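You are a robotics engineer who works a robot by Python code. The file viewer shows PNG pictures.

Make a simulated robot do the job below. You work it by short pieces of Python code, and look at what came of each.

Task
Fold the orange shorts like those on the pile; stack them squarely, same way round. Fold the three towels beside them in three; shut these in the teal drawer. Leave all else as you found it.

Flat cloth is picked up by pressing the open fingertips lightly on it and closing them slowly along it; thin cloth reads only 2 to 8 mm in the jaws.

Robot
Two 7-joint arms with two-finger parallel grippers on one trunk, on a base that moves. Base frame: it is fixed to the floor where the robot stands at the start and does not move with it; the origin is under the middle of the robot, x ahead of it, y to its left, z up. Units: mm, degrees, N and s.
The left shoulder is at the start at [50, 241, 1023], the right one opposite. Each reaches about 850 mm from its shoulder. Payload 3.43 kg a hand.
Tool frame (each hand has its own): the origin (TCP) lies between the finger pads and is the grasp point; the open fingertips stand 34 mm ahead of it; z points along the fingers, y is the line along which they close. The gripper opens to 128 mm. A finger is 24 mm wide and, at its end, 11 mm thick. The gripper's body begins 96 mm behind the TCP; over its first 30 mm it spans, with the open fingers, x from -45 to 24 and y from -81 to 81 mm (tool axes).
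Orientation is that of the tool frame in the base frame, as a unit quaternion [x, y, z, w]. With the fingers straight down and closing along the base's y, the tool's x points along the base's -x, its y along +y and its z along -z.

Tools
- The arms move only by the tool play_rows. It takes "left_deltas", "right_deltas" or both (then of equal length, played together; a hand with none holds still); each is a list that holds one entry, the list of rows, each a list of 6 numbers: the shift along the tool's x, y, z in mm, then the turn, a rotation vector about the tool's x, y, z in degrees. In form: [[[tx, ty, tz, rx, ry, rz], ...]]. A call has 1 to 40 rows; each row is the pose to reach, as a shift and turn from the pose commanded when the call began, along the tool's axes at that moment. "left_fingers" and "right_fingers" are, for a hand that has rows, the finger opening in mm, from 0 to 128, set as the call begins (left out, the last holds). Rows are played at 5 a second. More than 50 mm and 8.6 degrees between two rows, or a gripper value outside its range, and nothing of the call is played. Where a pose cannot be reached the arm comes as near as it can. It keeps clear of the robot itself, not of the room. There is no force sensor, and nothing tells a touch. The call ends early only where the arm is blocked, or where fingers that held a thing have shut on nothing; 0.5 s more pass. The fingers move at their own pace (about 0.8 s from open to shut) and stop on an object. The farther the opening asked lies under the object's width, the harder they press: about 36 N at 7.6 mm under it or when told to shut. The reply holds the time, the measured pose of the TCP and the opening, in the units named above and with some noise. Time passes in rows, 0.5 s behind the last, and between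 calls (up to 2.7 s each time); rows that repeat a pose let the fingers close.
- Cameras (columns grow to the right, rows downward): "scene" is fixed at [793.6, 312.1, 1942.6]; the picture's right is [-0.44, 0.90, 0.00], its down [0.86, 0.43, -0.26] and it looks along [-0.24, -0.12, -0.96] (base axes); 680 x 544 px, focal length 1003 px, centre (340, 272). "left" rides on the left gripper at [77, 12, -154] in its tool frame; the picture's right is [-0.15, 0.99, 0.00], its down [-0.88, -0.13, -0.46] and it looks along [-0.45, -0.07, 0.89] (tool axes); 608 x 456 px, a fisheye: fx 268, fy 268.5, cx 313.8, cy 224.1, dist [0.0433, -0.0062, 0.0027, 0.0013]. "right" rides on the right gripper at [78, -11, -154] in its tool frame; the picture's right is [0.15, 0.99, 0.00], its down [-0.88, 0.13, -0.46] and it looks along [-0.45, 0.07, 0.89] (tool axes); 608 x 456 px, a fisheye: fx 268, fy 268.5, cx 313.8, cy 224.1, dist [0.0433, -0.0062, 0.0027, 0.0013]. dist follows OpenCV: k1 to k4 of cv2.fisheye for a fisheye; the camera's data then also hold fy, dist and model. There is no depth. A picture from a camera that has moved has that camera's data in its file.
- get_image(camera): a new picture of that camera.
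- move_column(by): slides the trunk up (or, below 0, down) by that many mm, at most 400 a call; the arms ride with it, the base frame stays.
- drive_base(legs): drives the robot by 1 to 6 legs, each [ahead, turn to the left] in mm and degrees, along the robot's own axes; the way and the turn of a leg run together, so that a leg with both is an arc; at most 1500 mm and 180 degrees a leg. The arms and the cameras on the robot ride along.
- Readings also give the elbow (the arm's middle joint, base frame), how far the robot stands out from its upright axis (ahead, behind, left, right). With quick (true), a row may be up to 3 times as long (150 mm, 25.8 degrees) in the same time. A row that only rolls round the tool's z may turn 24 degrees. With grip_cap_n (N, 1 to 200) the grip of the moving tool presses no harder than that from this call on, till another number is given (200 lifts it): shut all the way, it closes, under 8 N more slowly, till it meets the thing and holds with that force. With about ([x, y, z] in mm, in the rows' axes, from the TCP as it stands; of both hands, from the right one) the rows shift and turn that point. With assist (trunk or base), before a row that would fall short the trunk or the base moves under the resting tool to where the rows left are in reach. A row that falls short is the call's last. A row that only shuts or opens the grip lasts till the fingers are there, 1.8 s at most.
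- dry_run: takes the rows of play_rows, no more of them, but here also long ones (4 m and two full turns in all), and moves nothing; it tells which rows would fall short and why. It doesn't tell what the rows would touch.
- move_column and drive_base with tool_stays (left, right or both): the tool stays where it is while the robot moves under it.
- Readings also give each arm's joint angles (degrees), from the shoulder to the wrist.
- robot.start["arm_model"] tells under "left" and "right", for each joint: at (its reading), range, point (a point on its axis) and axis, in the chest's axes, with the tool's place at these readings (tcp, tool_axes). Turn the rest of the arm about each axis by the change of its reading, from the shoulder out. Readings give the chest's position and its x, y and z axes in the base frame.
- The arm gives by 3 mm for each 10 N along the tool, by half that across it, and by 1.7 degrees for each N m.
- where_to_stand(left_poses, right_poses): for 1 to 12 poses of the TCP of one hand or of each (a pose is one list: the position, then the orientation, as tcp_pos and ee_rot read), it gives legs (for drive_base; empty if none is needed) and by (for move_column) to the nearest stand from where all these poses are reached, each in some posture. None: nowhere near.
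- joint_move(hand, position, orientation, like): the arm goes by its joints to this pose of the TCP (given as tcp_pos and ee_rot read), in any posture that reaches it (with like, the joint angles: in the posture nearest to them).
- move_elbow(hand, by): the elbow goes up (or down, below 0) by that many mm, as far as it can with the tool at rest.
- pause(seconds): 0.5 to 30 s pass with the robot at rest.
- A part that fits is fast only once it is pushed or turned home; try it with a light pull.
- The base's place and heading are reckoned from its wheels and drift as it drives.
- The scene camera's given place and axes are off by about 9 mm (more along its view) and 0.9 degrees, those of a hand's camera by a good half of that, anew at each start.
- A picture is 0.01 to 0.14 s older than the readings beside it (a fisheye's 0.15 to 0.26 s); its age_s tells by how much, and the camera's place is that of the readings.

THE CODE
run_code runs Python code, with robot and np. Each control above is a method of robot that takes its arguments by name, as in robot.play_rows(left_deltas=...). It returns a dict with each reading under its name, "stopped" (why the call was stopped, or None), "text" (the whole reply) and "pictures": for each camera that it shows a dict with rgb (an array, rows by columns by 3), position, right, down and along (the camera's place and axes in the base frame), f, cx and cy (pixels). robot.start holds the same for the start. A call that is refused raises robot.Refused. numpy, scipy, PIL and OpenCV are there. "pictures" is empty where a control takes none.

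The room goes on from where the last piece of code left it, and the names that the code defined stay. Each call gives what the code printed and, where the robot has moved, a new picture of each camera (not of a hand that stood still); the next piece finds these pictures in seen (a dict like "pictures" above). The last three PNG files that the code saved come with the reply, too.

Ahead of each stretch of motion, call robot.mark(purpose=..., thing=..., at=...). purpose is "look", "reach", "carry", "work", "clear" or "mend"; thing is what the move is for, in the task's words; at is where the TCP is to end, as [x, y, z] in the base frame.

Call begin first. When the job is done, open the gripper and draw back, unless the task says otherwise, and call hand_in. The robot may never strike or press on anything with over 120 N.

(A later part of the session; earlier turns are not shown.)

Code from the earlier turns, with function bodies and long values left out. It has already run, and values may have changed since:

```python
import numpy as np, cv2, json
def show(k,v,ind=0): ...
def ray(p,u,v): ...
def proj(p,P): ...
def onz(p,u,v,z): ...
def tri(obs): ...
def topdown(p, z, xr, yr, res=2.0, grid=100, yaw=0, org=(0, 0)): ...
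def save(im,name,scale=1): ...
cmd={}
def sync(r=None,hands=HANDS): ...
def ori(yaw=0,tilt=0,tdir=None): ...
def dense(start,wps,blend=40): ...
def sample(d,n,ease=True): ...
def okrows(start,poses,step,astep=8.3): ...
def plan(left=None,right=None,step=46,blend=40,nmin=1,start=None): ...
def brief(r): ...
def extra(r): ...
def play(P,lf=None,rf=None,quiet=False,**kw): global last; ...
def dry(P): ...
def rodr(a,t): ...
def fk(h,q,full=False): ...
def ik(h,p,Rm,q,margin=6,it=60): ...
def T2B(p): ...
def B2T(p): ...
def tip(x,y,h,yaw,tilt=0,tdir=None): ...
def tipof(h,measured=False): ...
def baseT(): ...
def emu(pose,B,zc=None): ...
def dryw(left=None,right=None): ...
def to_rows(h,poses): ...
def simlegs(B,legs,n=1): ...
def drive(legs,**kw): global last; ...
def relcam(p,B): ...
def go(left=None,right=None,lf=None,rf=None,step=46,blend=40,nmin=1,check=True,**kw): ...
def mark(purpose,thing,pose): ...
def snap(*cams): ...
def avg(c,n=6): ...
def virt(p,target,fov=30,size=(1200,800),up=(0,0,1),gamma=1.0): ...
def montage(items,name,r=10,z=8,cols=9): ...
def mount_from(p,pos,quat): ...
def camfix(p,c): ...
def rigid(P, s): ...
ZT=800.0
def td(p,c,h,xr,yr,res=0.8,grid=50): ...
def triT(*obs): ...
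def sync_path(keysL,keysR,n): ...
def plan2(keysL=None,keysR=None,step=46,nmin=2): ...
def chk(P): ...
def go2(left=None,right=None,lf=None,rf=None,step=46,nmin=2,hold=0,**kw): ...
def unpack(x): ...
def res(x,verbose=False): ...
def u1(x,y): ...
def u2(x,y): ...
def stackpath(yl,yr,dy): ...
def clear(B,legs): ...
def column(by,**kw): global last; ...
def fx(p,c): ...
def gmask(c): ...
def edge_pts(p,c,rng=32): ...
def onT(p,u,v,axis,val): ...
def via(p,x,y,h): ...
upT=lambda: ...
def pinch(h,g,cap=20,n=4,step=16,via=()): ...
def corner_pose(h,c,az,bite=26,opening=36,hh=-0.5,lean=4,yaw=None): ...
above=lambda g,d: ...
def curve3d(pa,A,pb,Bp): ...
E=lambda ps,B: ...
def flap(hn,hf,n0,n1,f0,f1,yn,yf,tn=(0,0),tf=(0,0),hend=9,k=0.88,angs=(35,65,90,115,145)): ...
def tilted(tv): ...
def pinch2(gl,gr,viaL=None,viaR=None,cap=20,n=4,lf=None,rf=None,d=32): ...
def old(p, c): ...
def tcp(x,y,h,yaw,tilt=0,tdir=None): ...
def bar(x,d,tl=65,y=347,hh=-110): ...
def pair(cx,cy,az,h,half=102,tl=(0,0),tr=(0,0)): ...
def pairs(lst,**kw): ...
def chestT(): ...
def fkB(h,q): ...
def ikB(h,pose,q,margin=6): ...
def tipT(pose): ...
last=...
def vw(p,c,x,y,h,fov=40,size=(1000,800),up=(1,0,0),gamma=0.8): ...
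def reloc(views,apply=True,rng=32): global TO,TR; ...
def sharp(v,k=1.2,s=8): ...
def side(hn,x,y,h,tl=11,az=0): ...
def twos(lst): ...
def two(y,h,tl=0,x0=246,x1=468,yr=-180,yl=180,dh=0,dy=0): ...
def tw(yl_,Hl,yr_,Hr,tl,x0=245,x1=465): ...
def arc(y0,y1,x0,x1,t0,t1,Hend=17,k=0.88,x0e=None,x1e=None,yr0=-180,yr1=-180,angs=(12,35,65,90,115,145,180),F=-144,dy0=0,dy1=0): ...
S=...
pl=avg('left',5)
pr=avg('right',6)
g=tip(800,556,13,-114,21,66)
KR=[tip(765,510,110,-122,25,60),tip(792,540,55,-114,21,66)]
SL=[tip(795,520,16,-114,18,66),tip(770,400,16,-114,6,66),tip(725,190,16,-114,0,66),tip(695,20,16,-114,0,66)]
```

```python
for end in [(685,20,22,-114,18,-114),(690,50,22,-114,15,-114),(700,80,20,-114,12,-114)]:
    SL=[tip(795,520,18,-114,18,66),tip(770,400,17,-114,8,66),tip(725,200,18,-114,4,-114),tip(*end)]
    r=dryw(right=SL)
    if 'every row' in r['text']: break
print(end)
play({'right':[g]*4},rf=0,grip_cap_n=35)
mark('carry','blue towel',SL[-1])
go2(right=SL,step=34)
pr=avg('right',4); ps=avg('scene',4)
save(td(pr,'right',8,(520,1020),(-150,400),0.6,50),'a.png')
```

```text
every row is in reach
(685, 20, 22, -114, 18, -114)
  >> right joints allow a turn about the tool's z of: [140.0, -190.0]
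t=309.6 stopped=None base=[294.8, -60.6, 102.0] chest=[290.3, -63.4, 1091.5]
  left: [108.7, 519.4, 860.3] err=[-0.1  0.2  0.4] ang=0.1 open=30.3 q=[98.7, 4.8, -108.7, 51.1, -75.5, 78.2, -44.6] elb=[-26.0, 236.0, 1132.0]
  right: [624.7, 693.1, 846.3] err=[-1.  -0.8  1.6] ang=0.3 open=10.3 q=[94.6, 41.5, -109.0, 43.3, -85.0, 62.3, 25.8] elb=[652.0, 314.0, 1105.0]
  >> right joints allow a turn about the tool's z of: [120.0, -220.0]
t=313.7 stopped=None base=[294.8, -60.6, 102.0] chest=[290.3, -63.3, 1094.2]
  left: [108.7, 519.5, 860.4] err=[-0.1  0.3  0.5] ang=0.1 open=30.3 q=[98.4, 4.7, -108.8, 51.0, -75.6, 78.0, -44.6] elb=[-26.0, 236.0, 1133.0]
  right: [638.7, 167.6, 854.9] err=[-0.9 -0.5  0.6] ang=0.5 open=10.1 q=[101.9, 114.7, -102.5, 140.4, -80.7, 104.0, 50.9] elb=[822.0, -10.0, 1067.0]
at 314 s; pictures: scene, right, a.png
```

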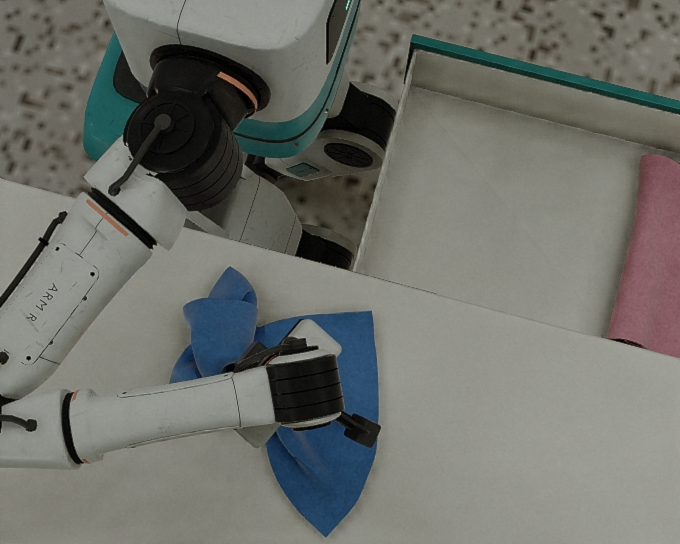

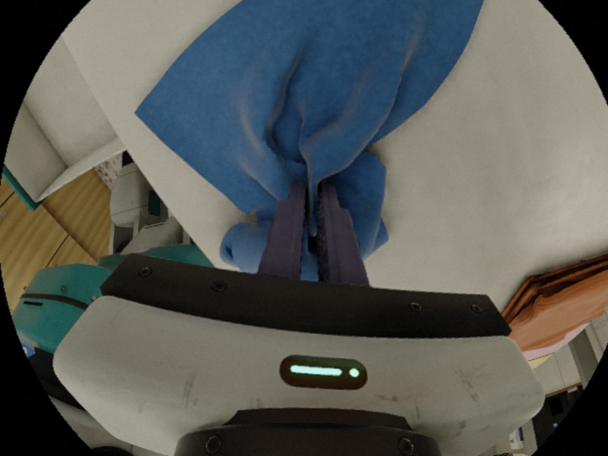

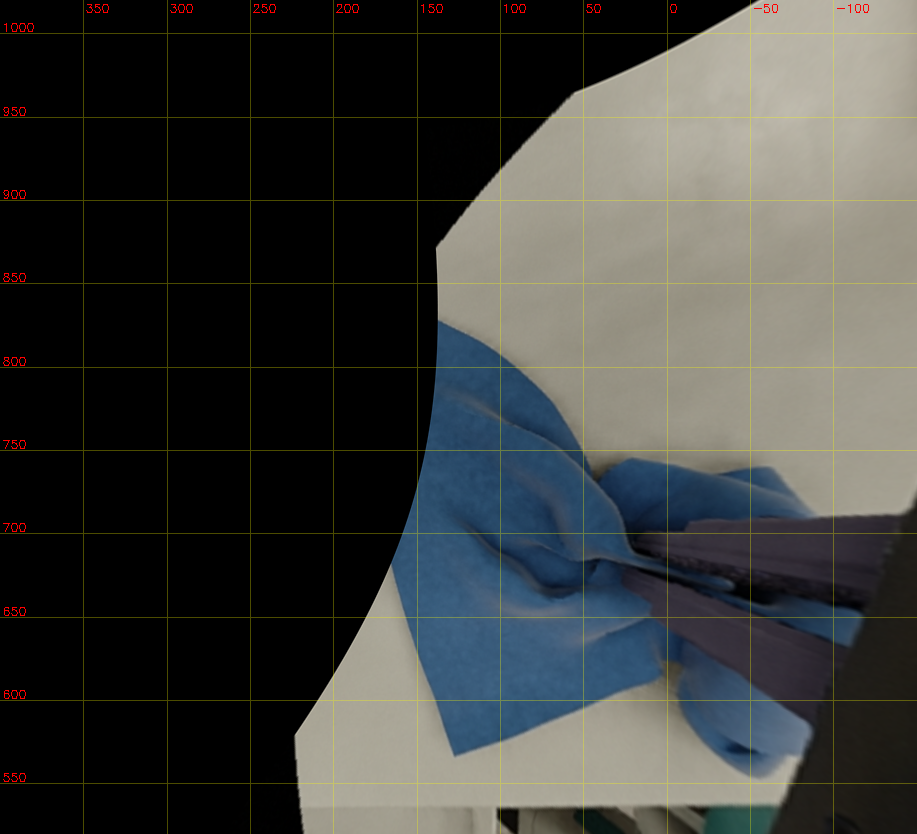

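```python
mark('clear','blue towel',tip(700,60,120,-114))
g0=cmd['right']
play({'right':[g0,g0,tip(690,30,50,-114,16,-114),tip(697,50,90,-115,12,-114)]},rf=52,quiet=True)
g=tip(975,365,130,-138,36,42)
mark('reach','green towel',g)
go2(right=[tip(760,150,140,-122,3,42),g],step=46)
pr=avg('right',8); ps=avg('scene',4); VG0=pr; SB=ps
save(td(pr,'right',20,(920,1260),(300,680),0.35,50),'a.png')
save(sharp(vw(pr,'right',1090,490,20,60,(1300,1000),up=(0,0,1),gamma=0.7)['rgb'],0.8,6),'b.png')
```

```text
>> right joints allow a turn about the tool's z of: [120.0, -220.0]
  >> right joints allow a turn about the tool's z of: [120.0, -220.0]
t=318.6 stopped=None base=[294.8, -60.6, 102.0] chest=[290.4, -63.2, 1093.5]
  left: [108.6, 519.6, 860.2] err=[-0.2  0.4  0.3] ang=0.1 open=30.3 q=[98.6, 4.7, -108.9, 51.1, -75.5, 78.0, -44.6] elb=[-26.0, 236.0, 1133.0]
  right: [829.5, 542.8, 957.8] err=[-0.8 -0.4  0.3] ang=0.3 open=51.7 q=[73.0, 85.7, -61.7, 89.6, -119.0, 77.9, 50.7] elb=[809.0, 140.0, 1091.0]
at 319 s; pictures: scene, right, a.png, b.png
```

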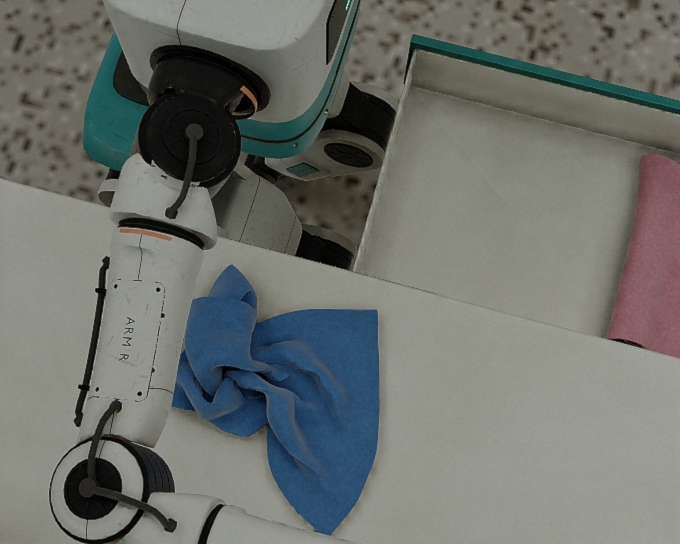

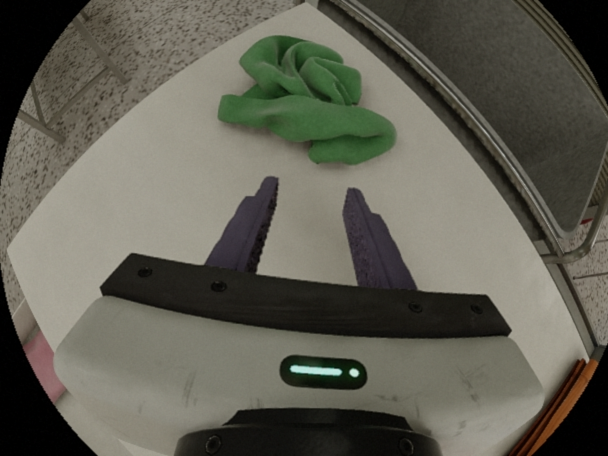

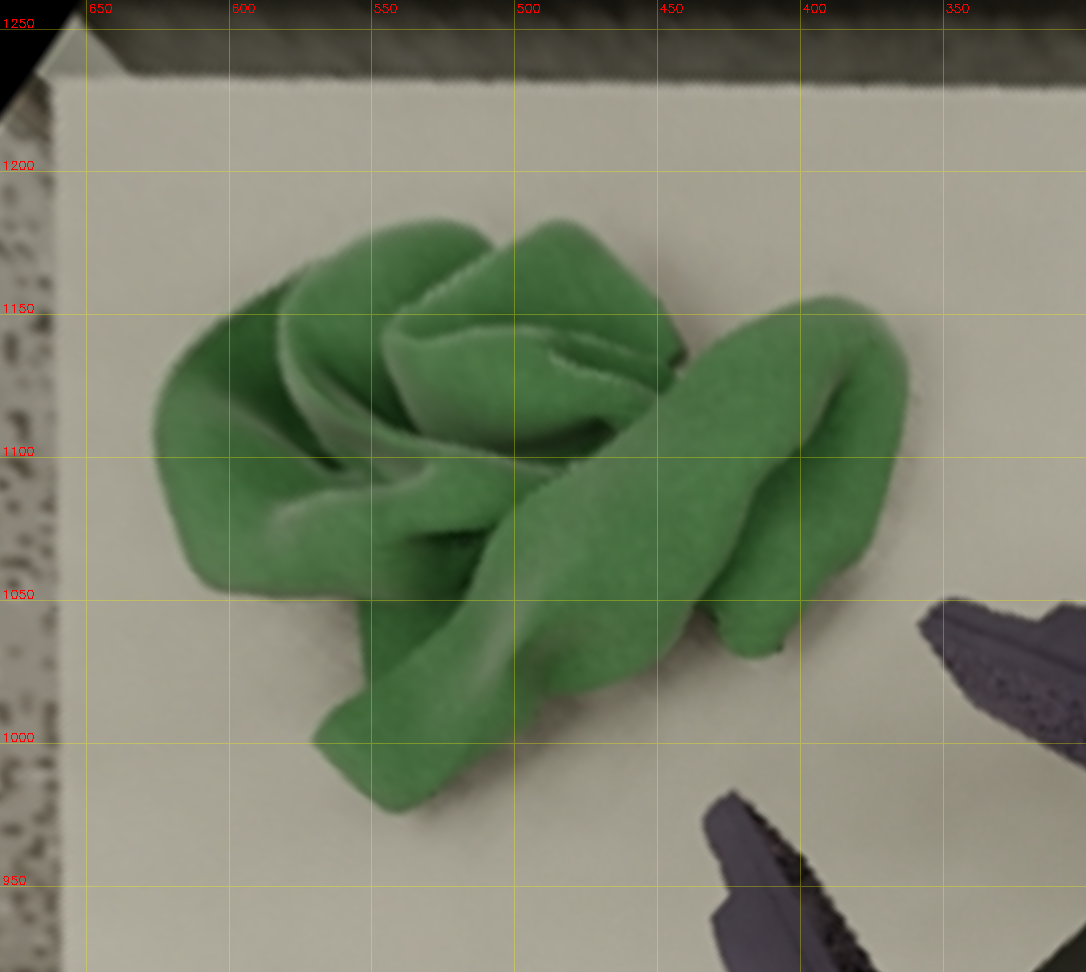

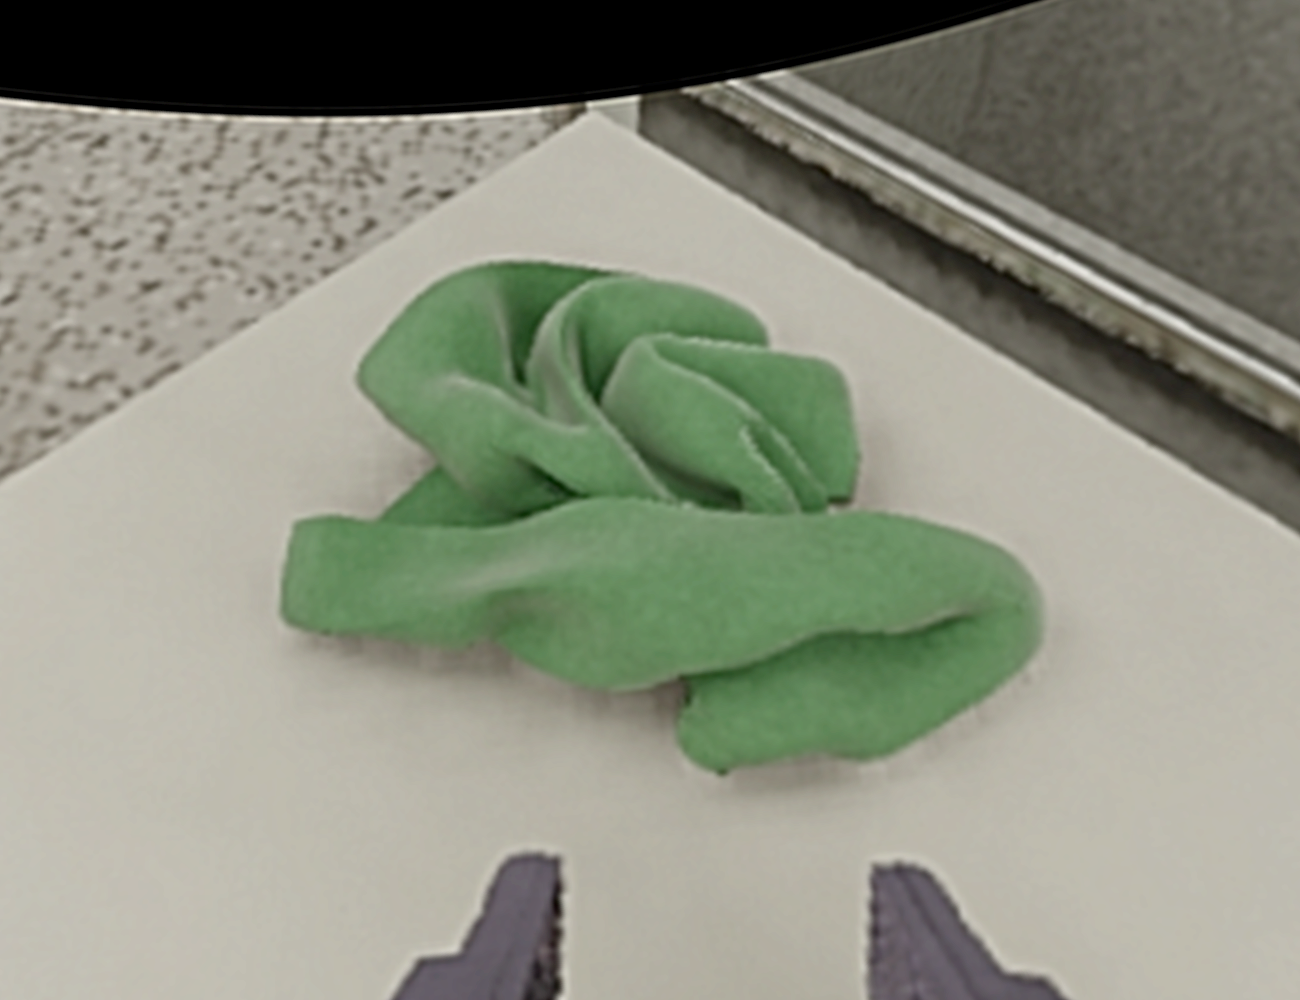

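```python
g=tip(1046,411,8,-138,31,42)
UP=[tip(1040,406,60,-138,31,42),tip(985,365,250,-138,32,42),tip(900,320,440,-138,38,42)]
r=dryw(right=[tip(1022,390,55,-138,32,42),g]+UP)
assert 'every row' in r['text']
go2(right=[tip(1022,390,55,-138,32,42)],rf=58,step=40,quiet=True)
go2(right=[g],step=18,quiet=True)
print('press err',np.array(last['right_tcp_pos'])-cmd['right'][0])
pr=avg('right',4)
save(sharp(vw(pr,'right',1050,415,10,45,(900,700),up=(0,0,1),gamma=0.7)['rgb'],0.8,6),'b.png')
```

```text
every row is in reach
  >> right joints allow a turn about the tool's z of: [130.0, -210.0]
  >> right joints allow a turn about the tool's z of: [140.0, -200.0]
press err [-0.9 -0.3  0.7]
at 321 s; pictures: scene, right, b.png
```

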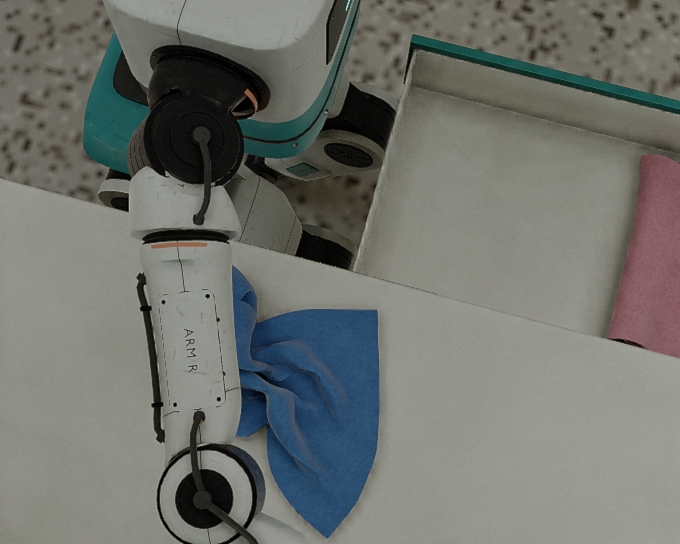

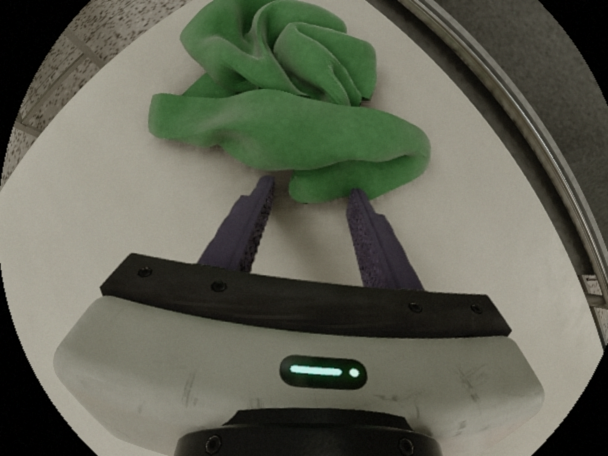

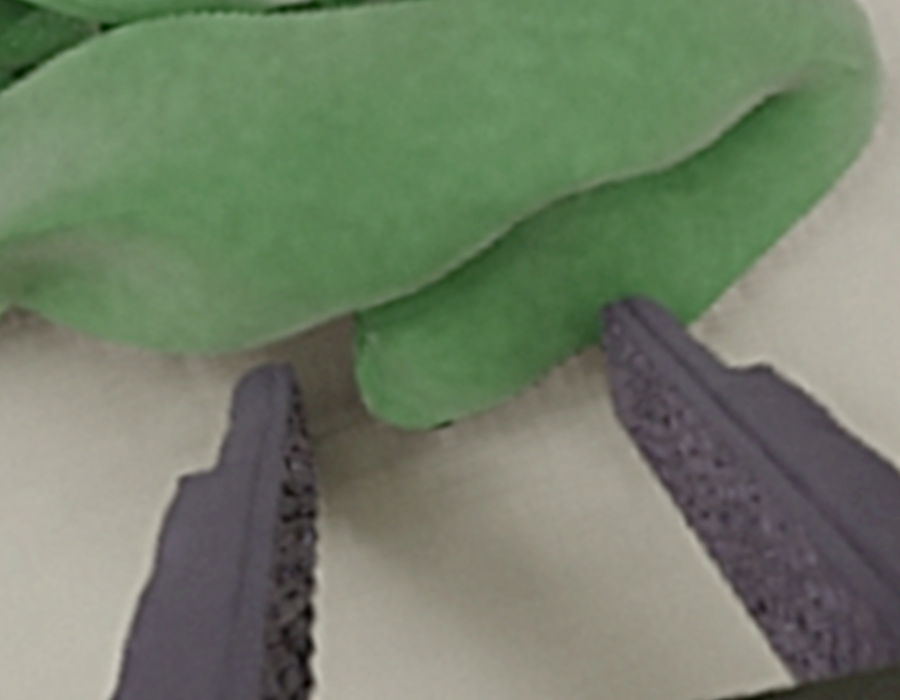

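```python
g=tip(1051,416,7,-138,32,42)
play({'right':[g]*4},rf=0,grip_cap_n=35)
assert last['right_opening']>2
mark('work','green towel',UP[-1])
go2(right=UP,step=40,rf=0,grip_cap_n=60,hold=3)
pr=avg('right',5); pl=avg('left',5); ps=avg('scene',4)
save(sharp(vw(pr,'right',900,320,200,60,(1000,900),up=(0,0,1),gamma=0.7)['rgb'],0.8,6),'b.png')
```

```text
>> right joints allow a turn about the tool's z of: [140.0, -200.0]
t=322.3 stopped=None base=[294.8, -60.6, 102.0] chest=[290.4, -63.3, 1093.5]
  left: [108.8, 519.5, 860.2] err=[-0.   0.3  0.3] ang=0.1 open=30.3 q=[98.5, 4.7, -108.9, 51.1, -75.5, 78.0, -44.6] elb=[-26.0, 236.0, 1133.0]
  right: [892.9, 611.3, 836.7] err=[-1.  -0.4  0.9] ang=0.3 open=6.0 q=[66.5, 68.9, -64.1, 52.1, -115.6, 60.0, 33.3] elb=[768.0, 213.0, 1050.0]
  >> right joints allow a turn about the tool's z of: [130.0, -210.0]
t=325.9 stopped=None base=[294.8, -60.6, 102.0] chest=[290.5, -63.2, 1091.8]
  left: [108.8, 519.4, 860.2] err=[-0.   0.2  0.3] ang=0.1 open=30.3 q=[98.9, 4.7, -109.3, 51.2, -75.0, 77.9, -44.6] elb=[-26.0, 236.0, 1133.0]
  right: [767.3, 480.7, 1266.9] err=[ 0.3 -0.8  0.1] ang=0.2 open=5.9 q=[143.2, 62.5, -92.2, 72.9, -113.8, 115.1, 39.3] elb=[756.0, 185.0, 1220.0]
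at 326 s; pictures: scene, right, b.png
```

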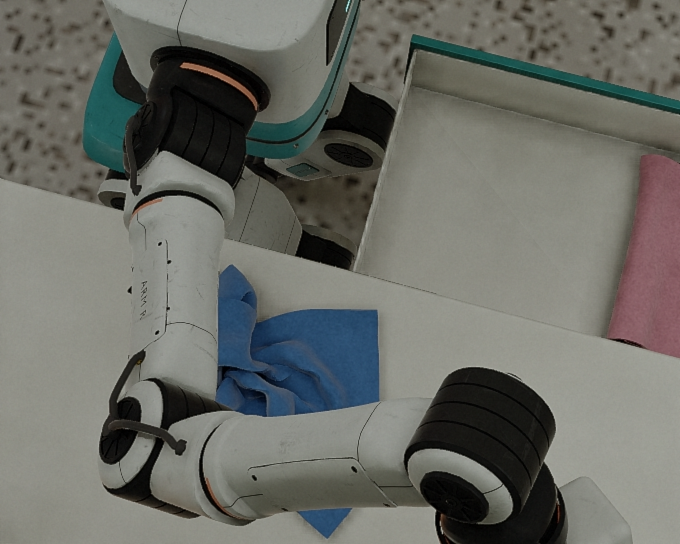

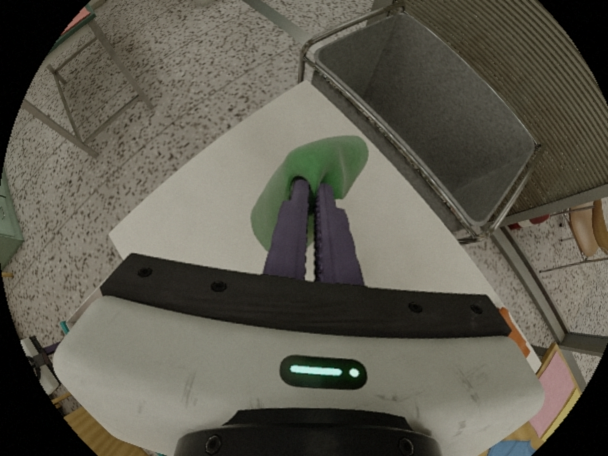

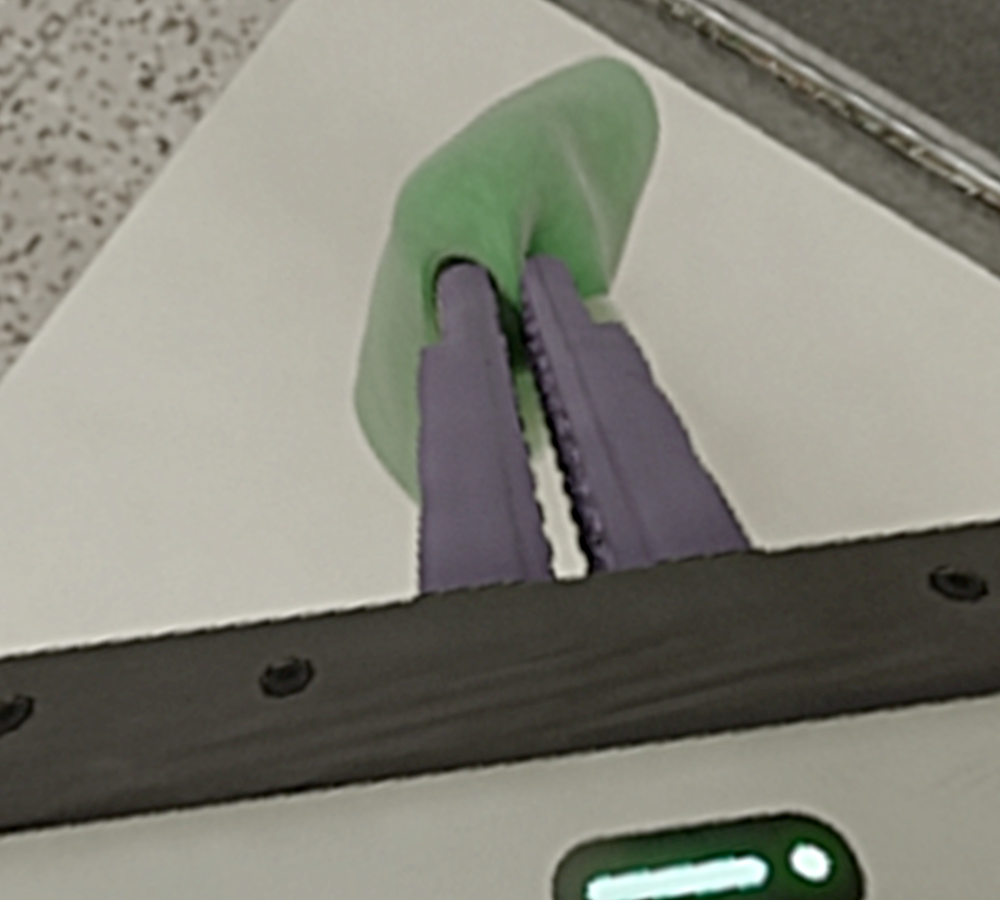

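```python
KL=[tip(300,440,120,215,15,0),tip(400,330,200,255,35,0)]
KR=[tip(830,365,450,-130,40,55),tip(745,400,455,-120,42,68)]
r=dryw(KL,KR); assert 'every row' in r['text']
mark('look','green towel',KL[-1])
go2(KL,KR,step=42,hold=3)
pl=avg('left',8); pr=avg('right',4); ps=avg('scene',4)
save(sharp(vw(pl,'left',745,400,220,70,(900,1200),up=(0,0,1),gamma=0.7)['rgb'],0.8,6),'a.png')
```

```text
every row is in reach
  >> left joints allow a turn about the tool's z of: [230.0, -170.0]
  >> right joints allow a turn about the tool's z of: [120.0, -220.0]
t=332.5 stopped=None base=[294.8, -60.6, 102.0] chest=[290.4, -63.2, 1091.8]
  left: [270.7, 390.4, 1028.2] err=[-0.  -0.2  0.3] ang=0.2 open=30.3 q=[114.0, 21.1, -97.5, 91.8, -54.8, 58.1, 51.9] elb=[-103.0, 182.0, 1210.0]
  right: [606.1, 518.2, 1280.7] err=[-0.2 -0.8  0.4] ang=0.3 open=5.7 q=[135.9, 54.7, -83.8, 80.2, -101.6, 106.8, 46.3] elb=[725.0, 217.0, 1234.0]
at 333 s; pictures: scene, right, left, a.png
```

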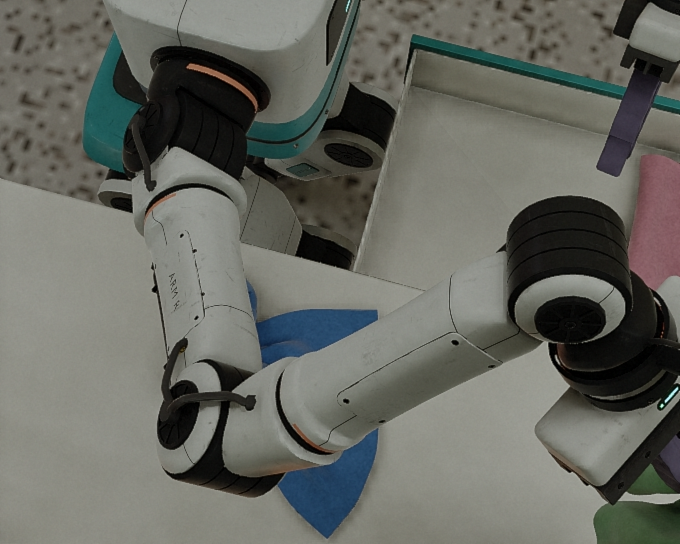

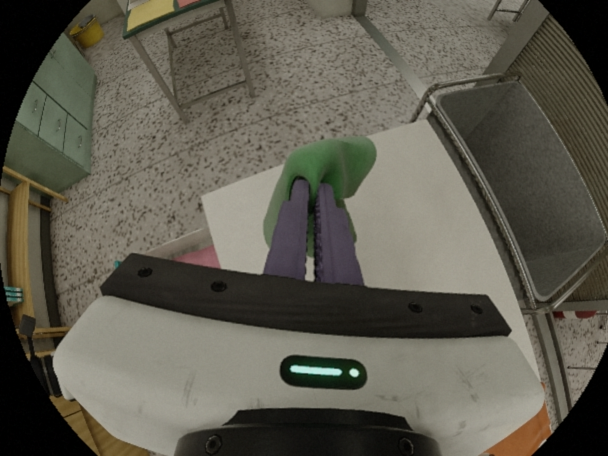

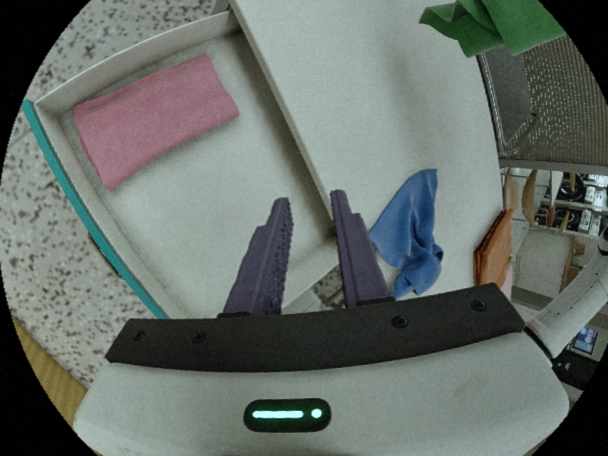

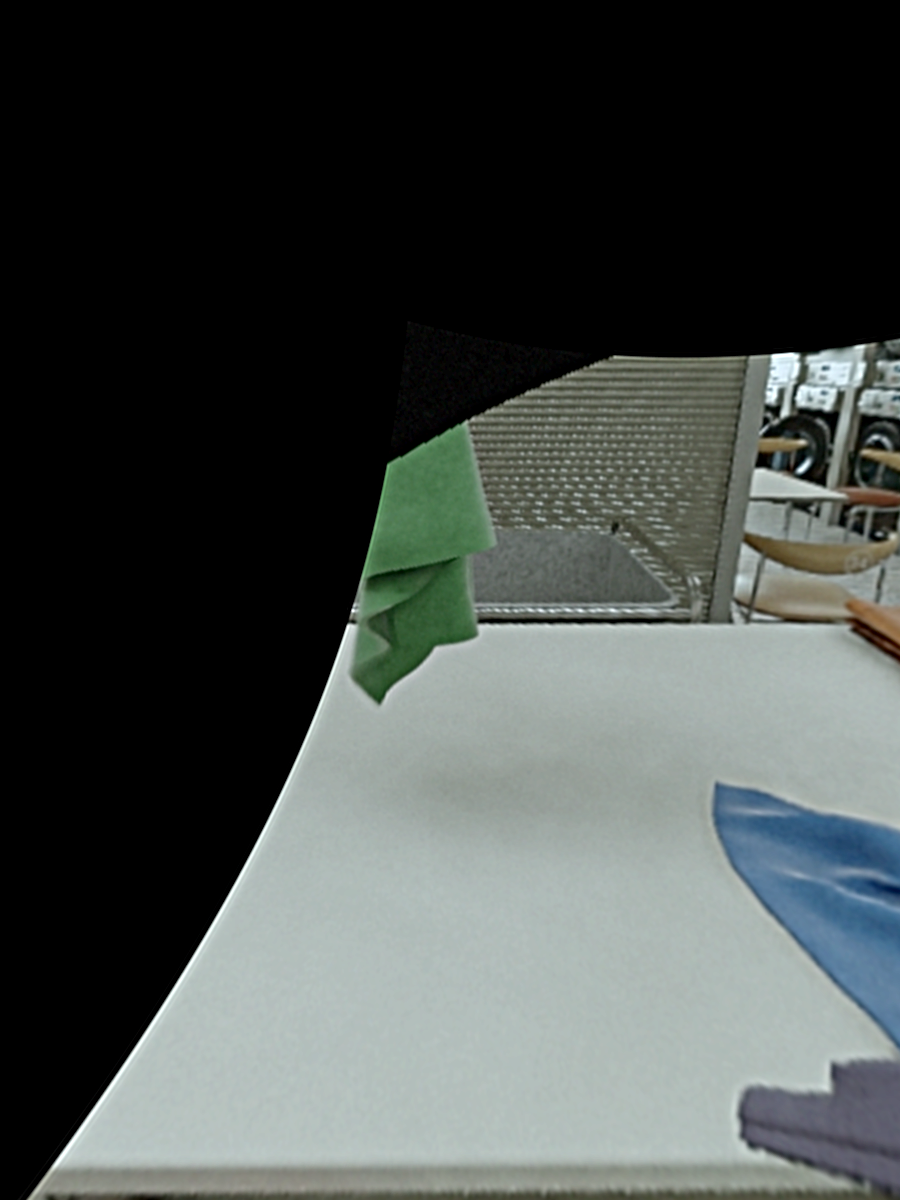

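```python
KR=[tip(660,320,400,-120,34,68),tip(615,285,345,-120,28,68),tip(660,280,295,-120,22,68),tip(770,275,190,-120,14,68),tip(885,272,70,-120,6,68),tip(930,270,22,-120,0,68)]
r=dryw(right=KR); assert 'every row' in r['text']
mark('work','green towel',KR[-1])
go2(right=KR,step=36)
pl=avg('left',6); pr=avg('right',6); ps=avg('scene',6)
save(td(ps,'scene',10,(520,900),(150,500),0.4,50),'a.png')
save(sharp(vw(pl,'left',720,300,10,50,(1100,900),up=(0,0,1),gamma=0.7)['rgb'],0.8,6),'b.png')
save(td(pr,'right',10,(560,1020),(130,480),0.4,50),'c.png')
```

```text
every row is in reach
  >> right joints allow a turn about the tool's z of: [150.0, -190.0]
t=341.0 stopped=None base=[294.8, -60.6, 102.0] chest=[290.4, -63.1, 1092.2]
  left: [270.6, 390.6, 1028.0] err=[-0.1  0.   0.1] ang=0.2 open=30.3 q=[114.0, 21.1, -97.5, 91.8, -54.8, 58.1, 51.8] elb=[-103.0, 182.0, 1210.0]
  right: [818.4, 456.7, 856.4] err=[-1.1 -0.1  0.4] ang=0.1 open=5.7 q=[113.6, 81.9, -118.0, 71.4, -85.4, 86.8, 17.3] elb=[801.0, 157.0, 1108.0]
at 341 s; pictures: scene, right, a.png, b.png, c.png
```

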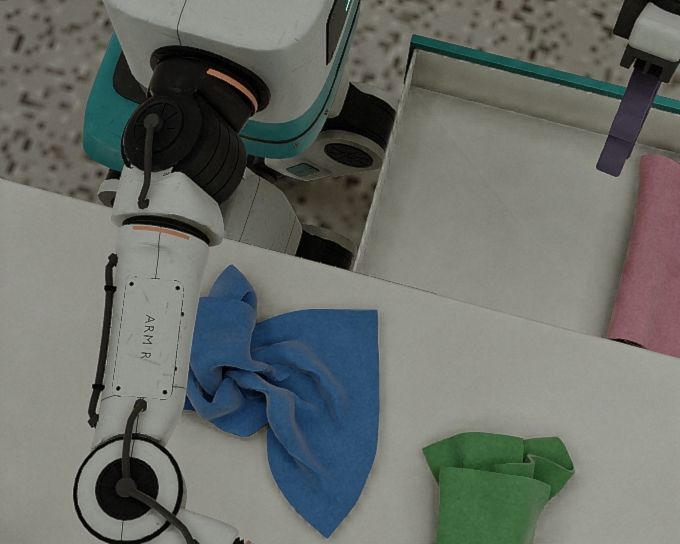

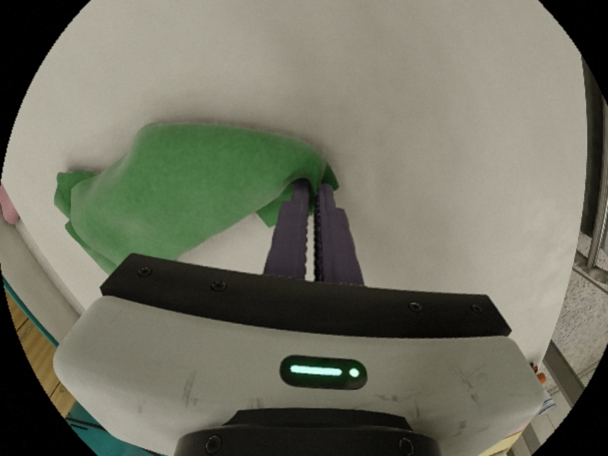

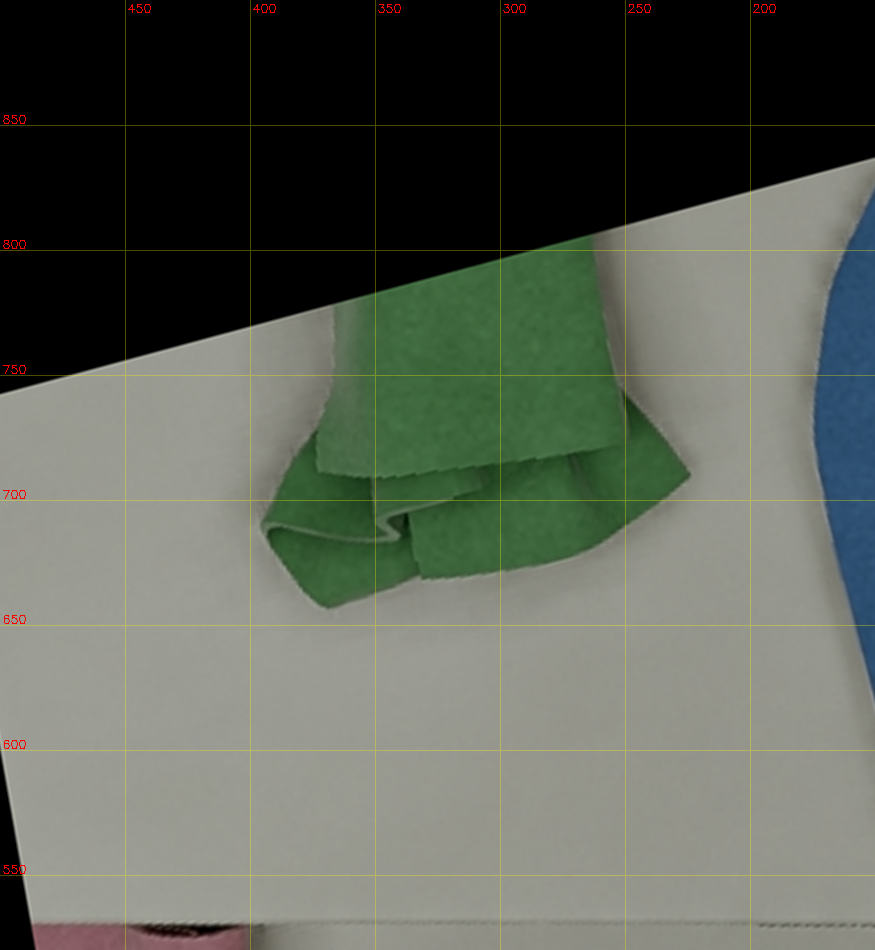

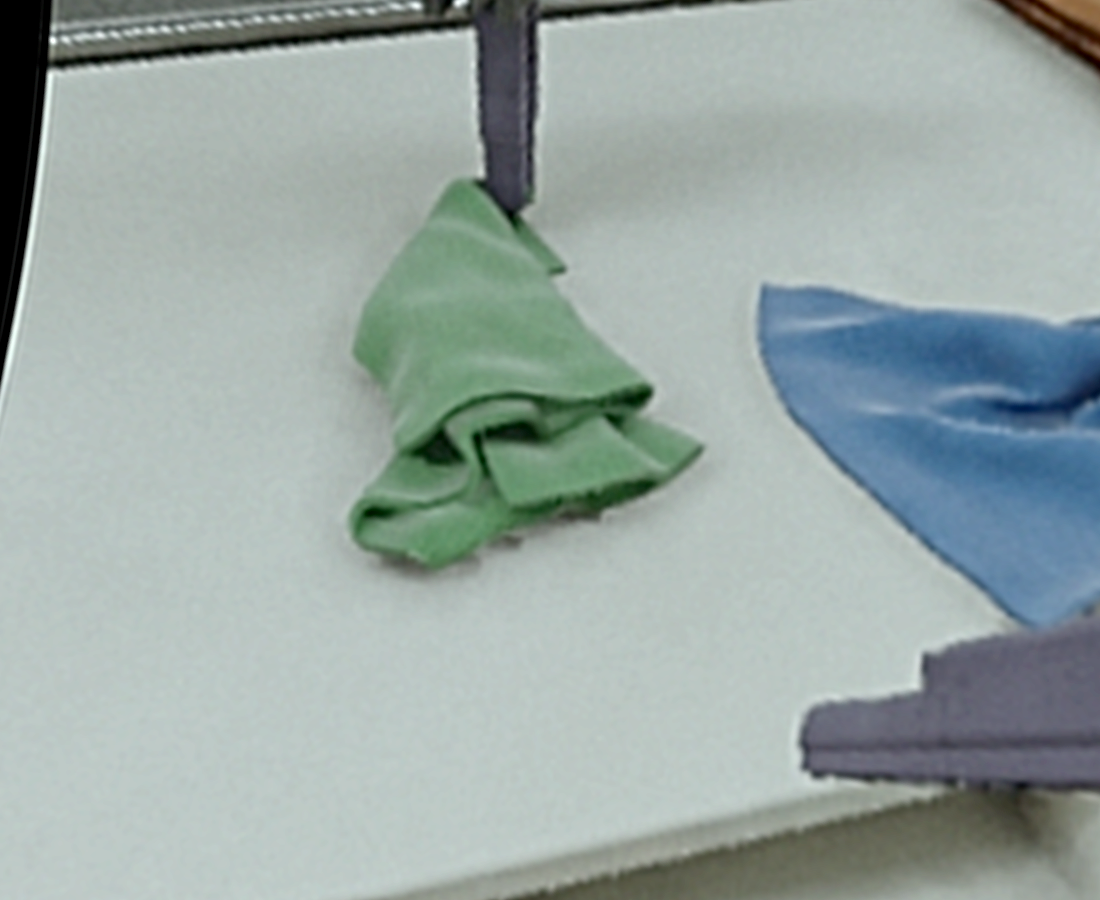

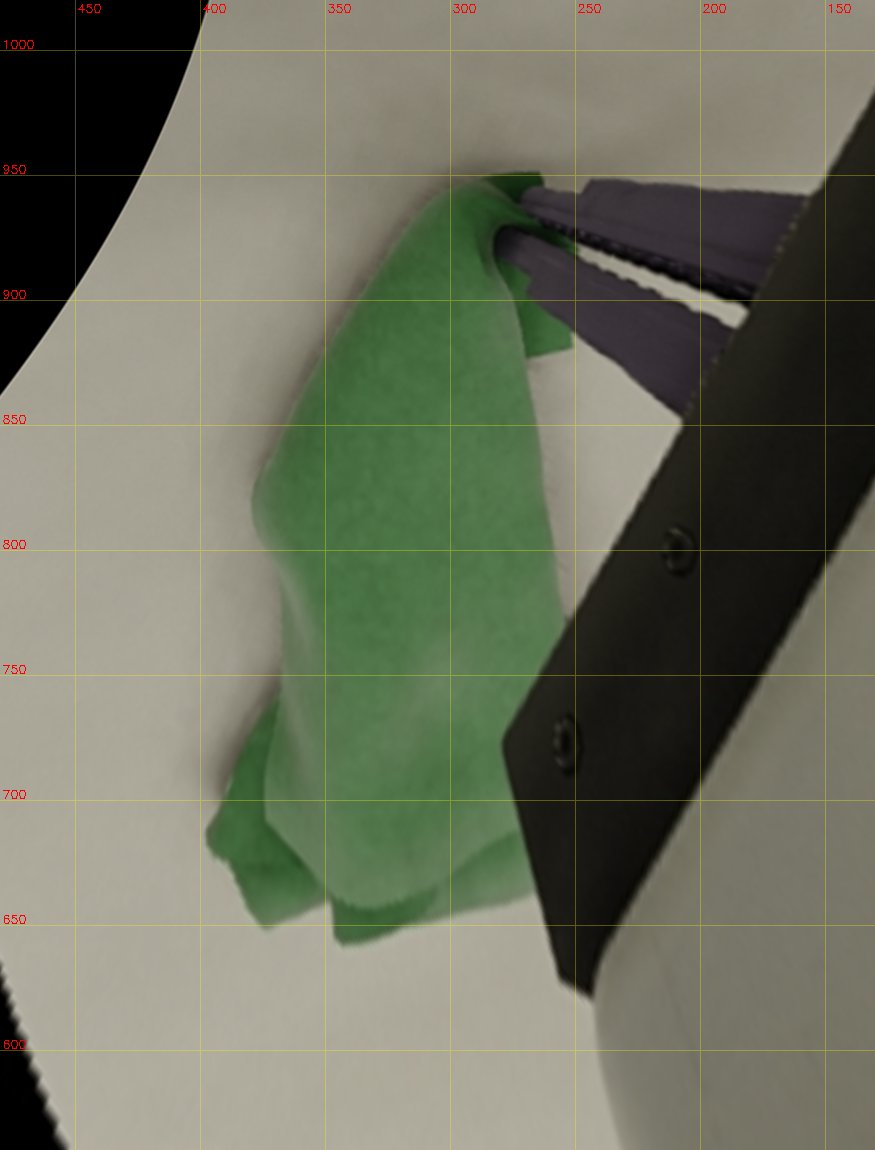

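```python
g0=cmd['right']
play({'right':[g0,tip(931,268,26,-120),tip(930,262,50,-121),tip(915,250,85,-126)]},rf=36,quiet=True)
pr=avg('right',8); pl=avg('left',6)
save(td(pr,'right',6,(800,1000),(180,400),0.22,25),'a.png')
save(sharp(vw(pl,'left',900,270,10,25,(900,700),up=(0,0,1),gamma=0.7)['rgb'],0.8,6),'b.png')
```

```text
>> right joints allow a turn about the tool's z of: [140.0, -190.0]
at 343 s; pictures: scene, right, a.png, b.png
```

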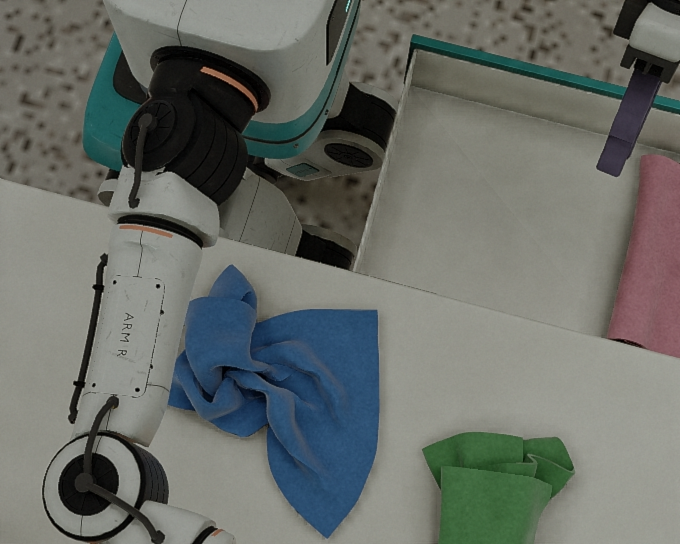

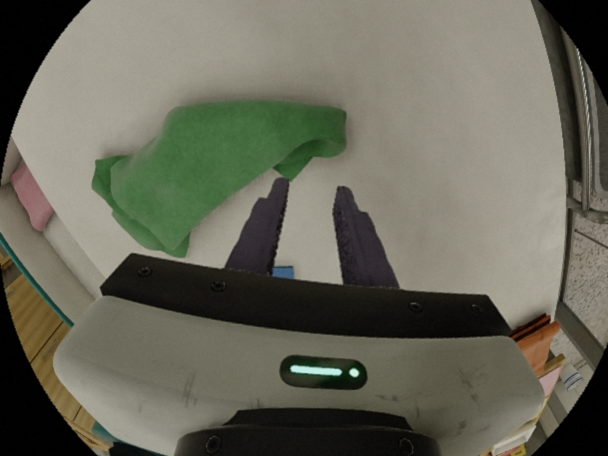

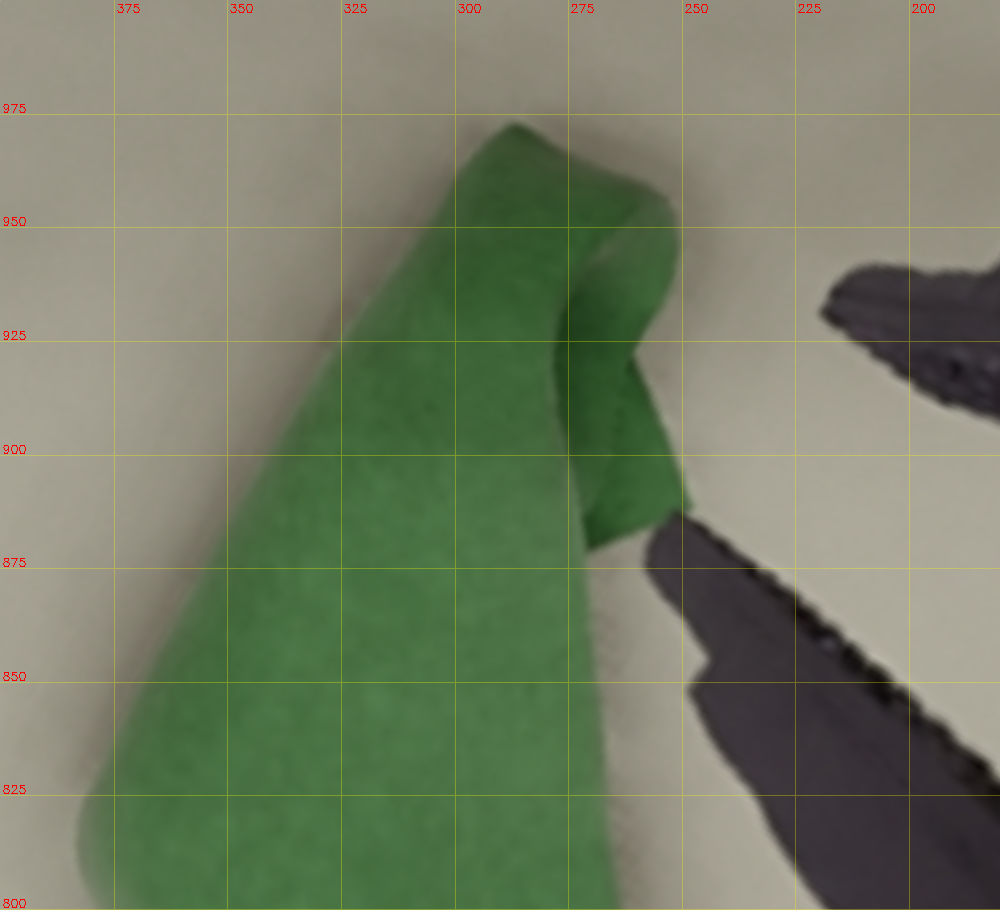

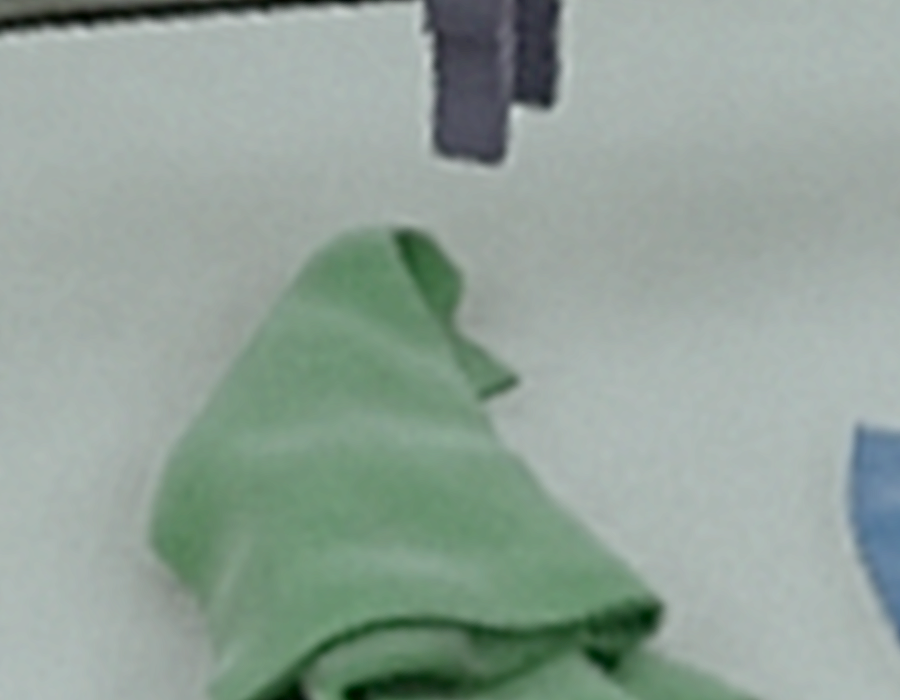

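```python
vl=vw(pl,'left',900,270,10,25,(900,700),up=(0,0,1)); fr=fx(pr,'right')
uv=proj(fr,np.array([T2B([888,248,ZT+6])]))[0]
print(triT((vl,520,381),(fr,uv[0],uv[1])))
u=np.array([np.cos(np.radians(68)),np.sin(np.radians(68))]); c=np.array([888,248.])
def cp(b,h,op=34): 
    m=c+(b-op/2)*u; return tip(m[0],m[1],h,68-270,4,68)
mark('reach','green towel',cp(22,0))
go2(right=[tip(895,245,60,-175,2,68),cp(10,32)],rf=34,step=44,quiet=True)
go2(right=[cp(11,12),cp(22,7),cp(23,0)],step=12,quiet=True)
print('press err',np.array(last['right_tcp_pos'])-cmd['right'][0])
pr=avg('right',5)
save(sharp(vw(pr,'right',893,255,3,40,(900,700),up=(1,-0.4,0),gamma=0.6)['rgb'],0.8,6),'a.png')
```

```text
(array([887.3, 247.7,   2.3]), [0.6, 0.6])
  >> right joints allow a turn about the tool's z of: [60.0, -280.0]
  >> right joints allow a turn about the tool's z of: [60.0, -280.0]
press err [-1.1 -0.2  3.6]
at 347 s; pictures: scene, right, a.png
```

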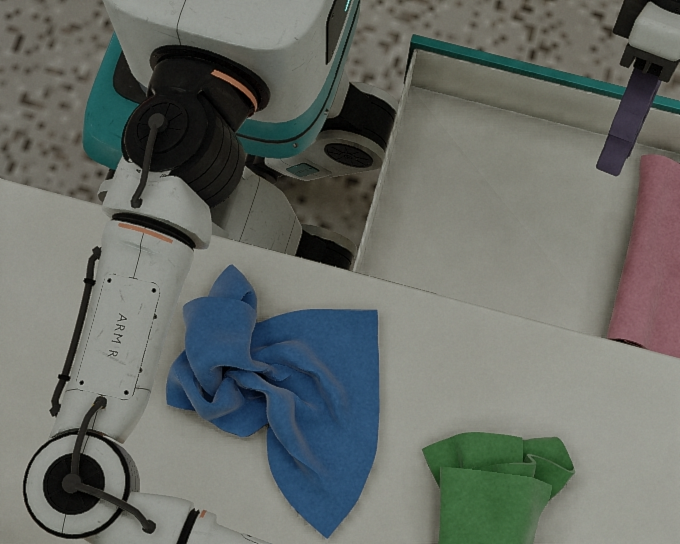

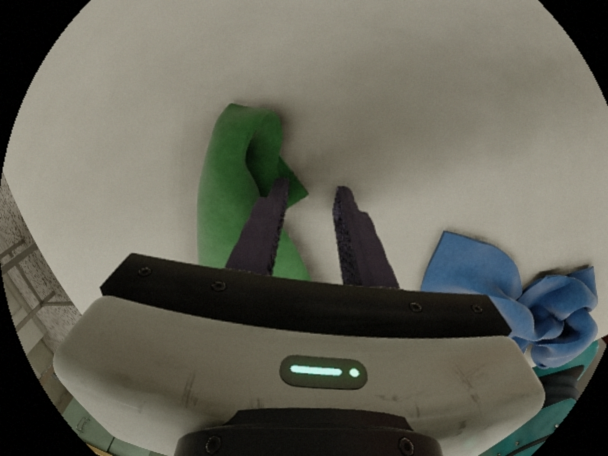

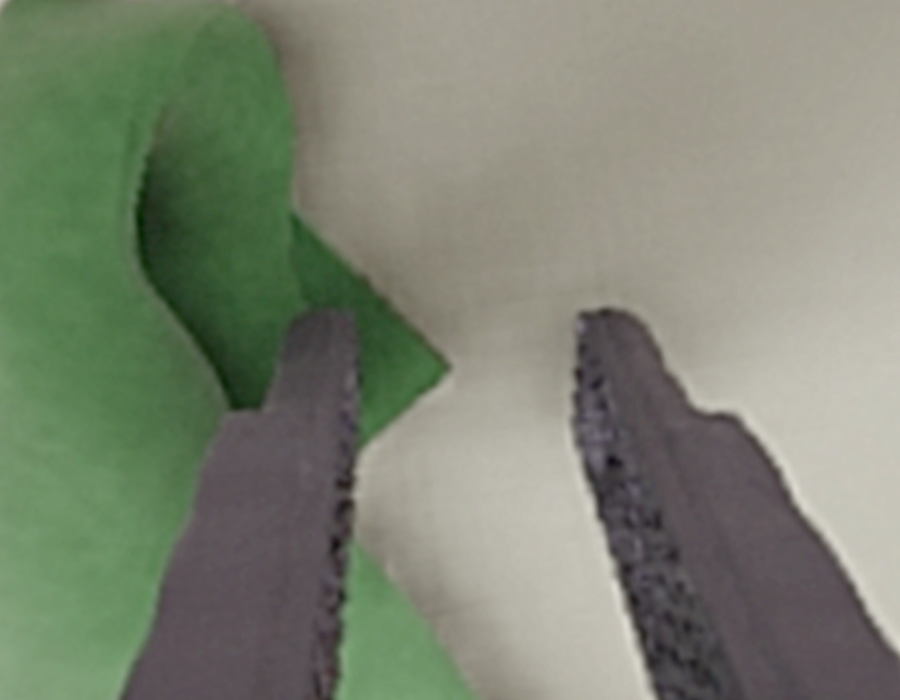

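```python
g=cp(23,0.5)
play({'right':[g]*4},rf=0,grip_cap_n=24)
go2(right=[cp(22,10),cp(16,45)],step=20,rf=0,grip_cap_n=60)
pr=avg('right',4)
save(sharp(vw(pr,'right',888,248,35,45,(900,700),up=(1,-0.4,0),gamma=0.6)['rgb'],0.8,6),'a.png')
```

```text
>> right joints allow a turn about the tool's z of: [60.0, -280.0]
t=352.8 stopped=None base=[294.8, -60.6, 102.0] chest=[290.0, -63.5, 1092.2]
  left: [270.2, 390.2, 1028.2] err=[-0.5 -0.4  0.3] ang=0.2 open=30.3 q=[114.0, 21.1, -97.5, 91.8, -54.8, 58.1, 51.8] elb=[-103.0, 182.0, 1210.0]
  right: [782.6, 431.1, 838.6] err=[-1.6  1.7  4.2] ang=0.8 open=0.0 q=[108.1, 91.1, -111.1, 89.9, -92.0, 82.5, 109.8] elb=[817.0, 114.0, 1089.0]
  >> right joints allow a turn about the tool's z of: [60.0, -280.0]
t=354.0 stopped=None base=[294.8, -60.6, 102.0] chest=[290.4, -63.2, 1092.1]
  left: [270.6, 390.5, 1028.2] err=[-0.1 -0.1  0.3] ang=0.2 open=30.3 q=[114.0, 21.1, -97.5, 91.8, -54.8, 58.1, 51.8] elb=[-103.0, 182.0, 1210.0]
  right: [782.6, 421.8, 879.1] err=[-0.5 -0.7  0.2] ang=0.3 open=0.0 q=[110.6, 92.3, -105.8, 91.5, -92.3, 91.0, 110.0] elb=[818.0, 108.0, 1089.0]
at 354 s; pictures: scene, right, a.png
```

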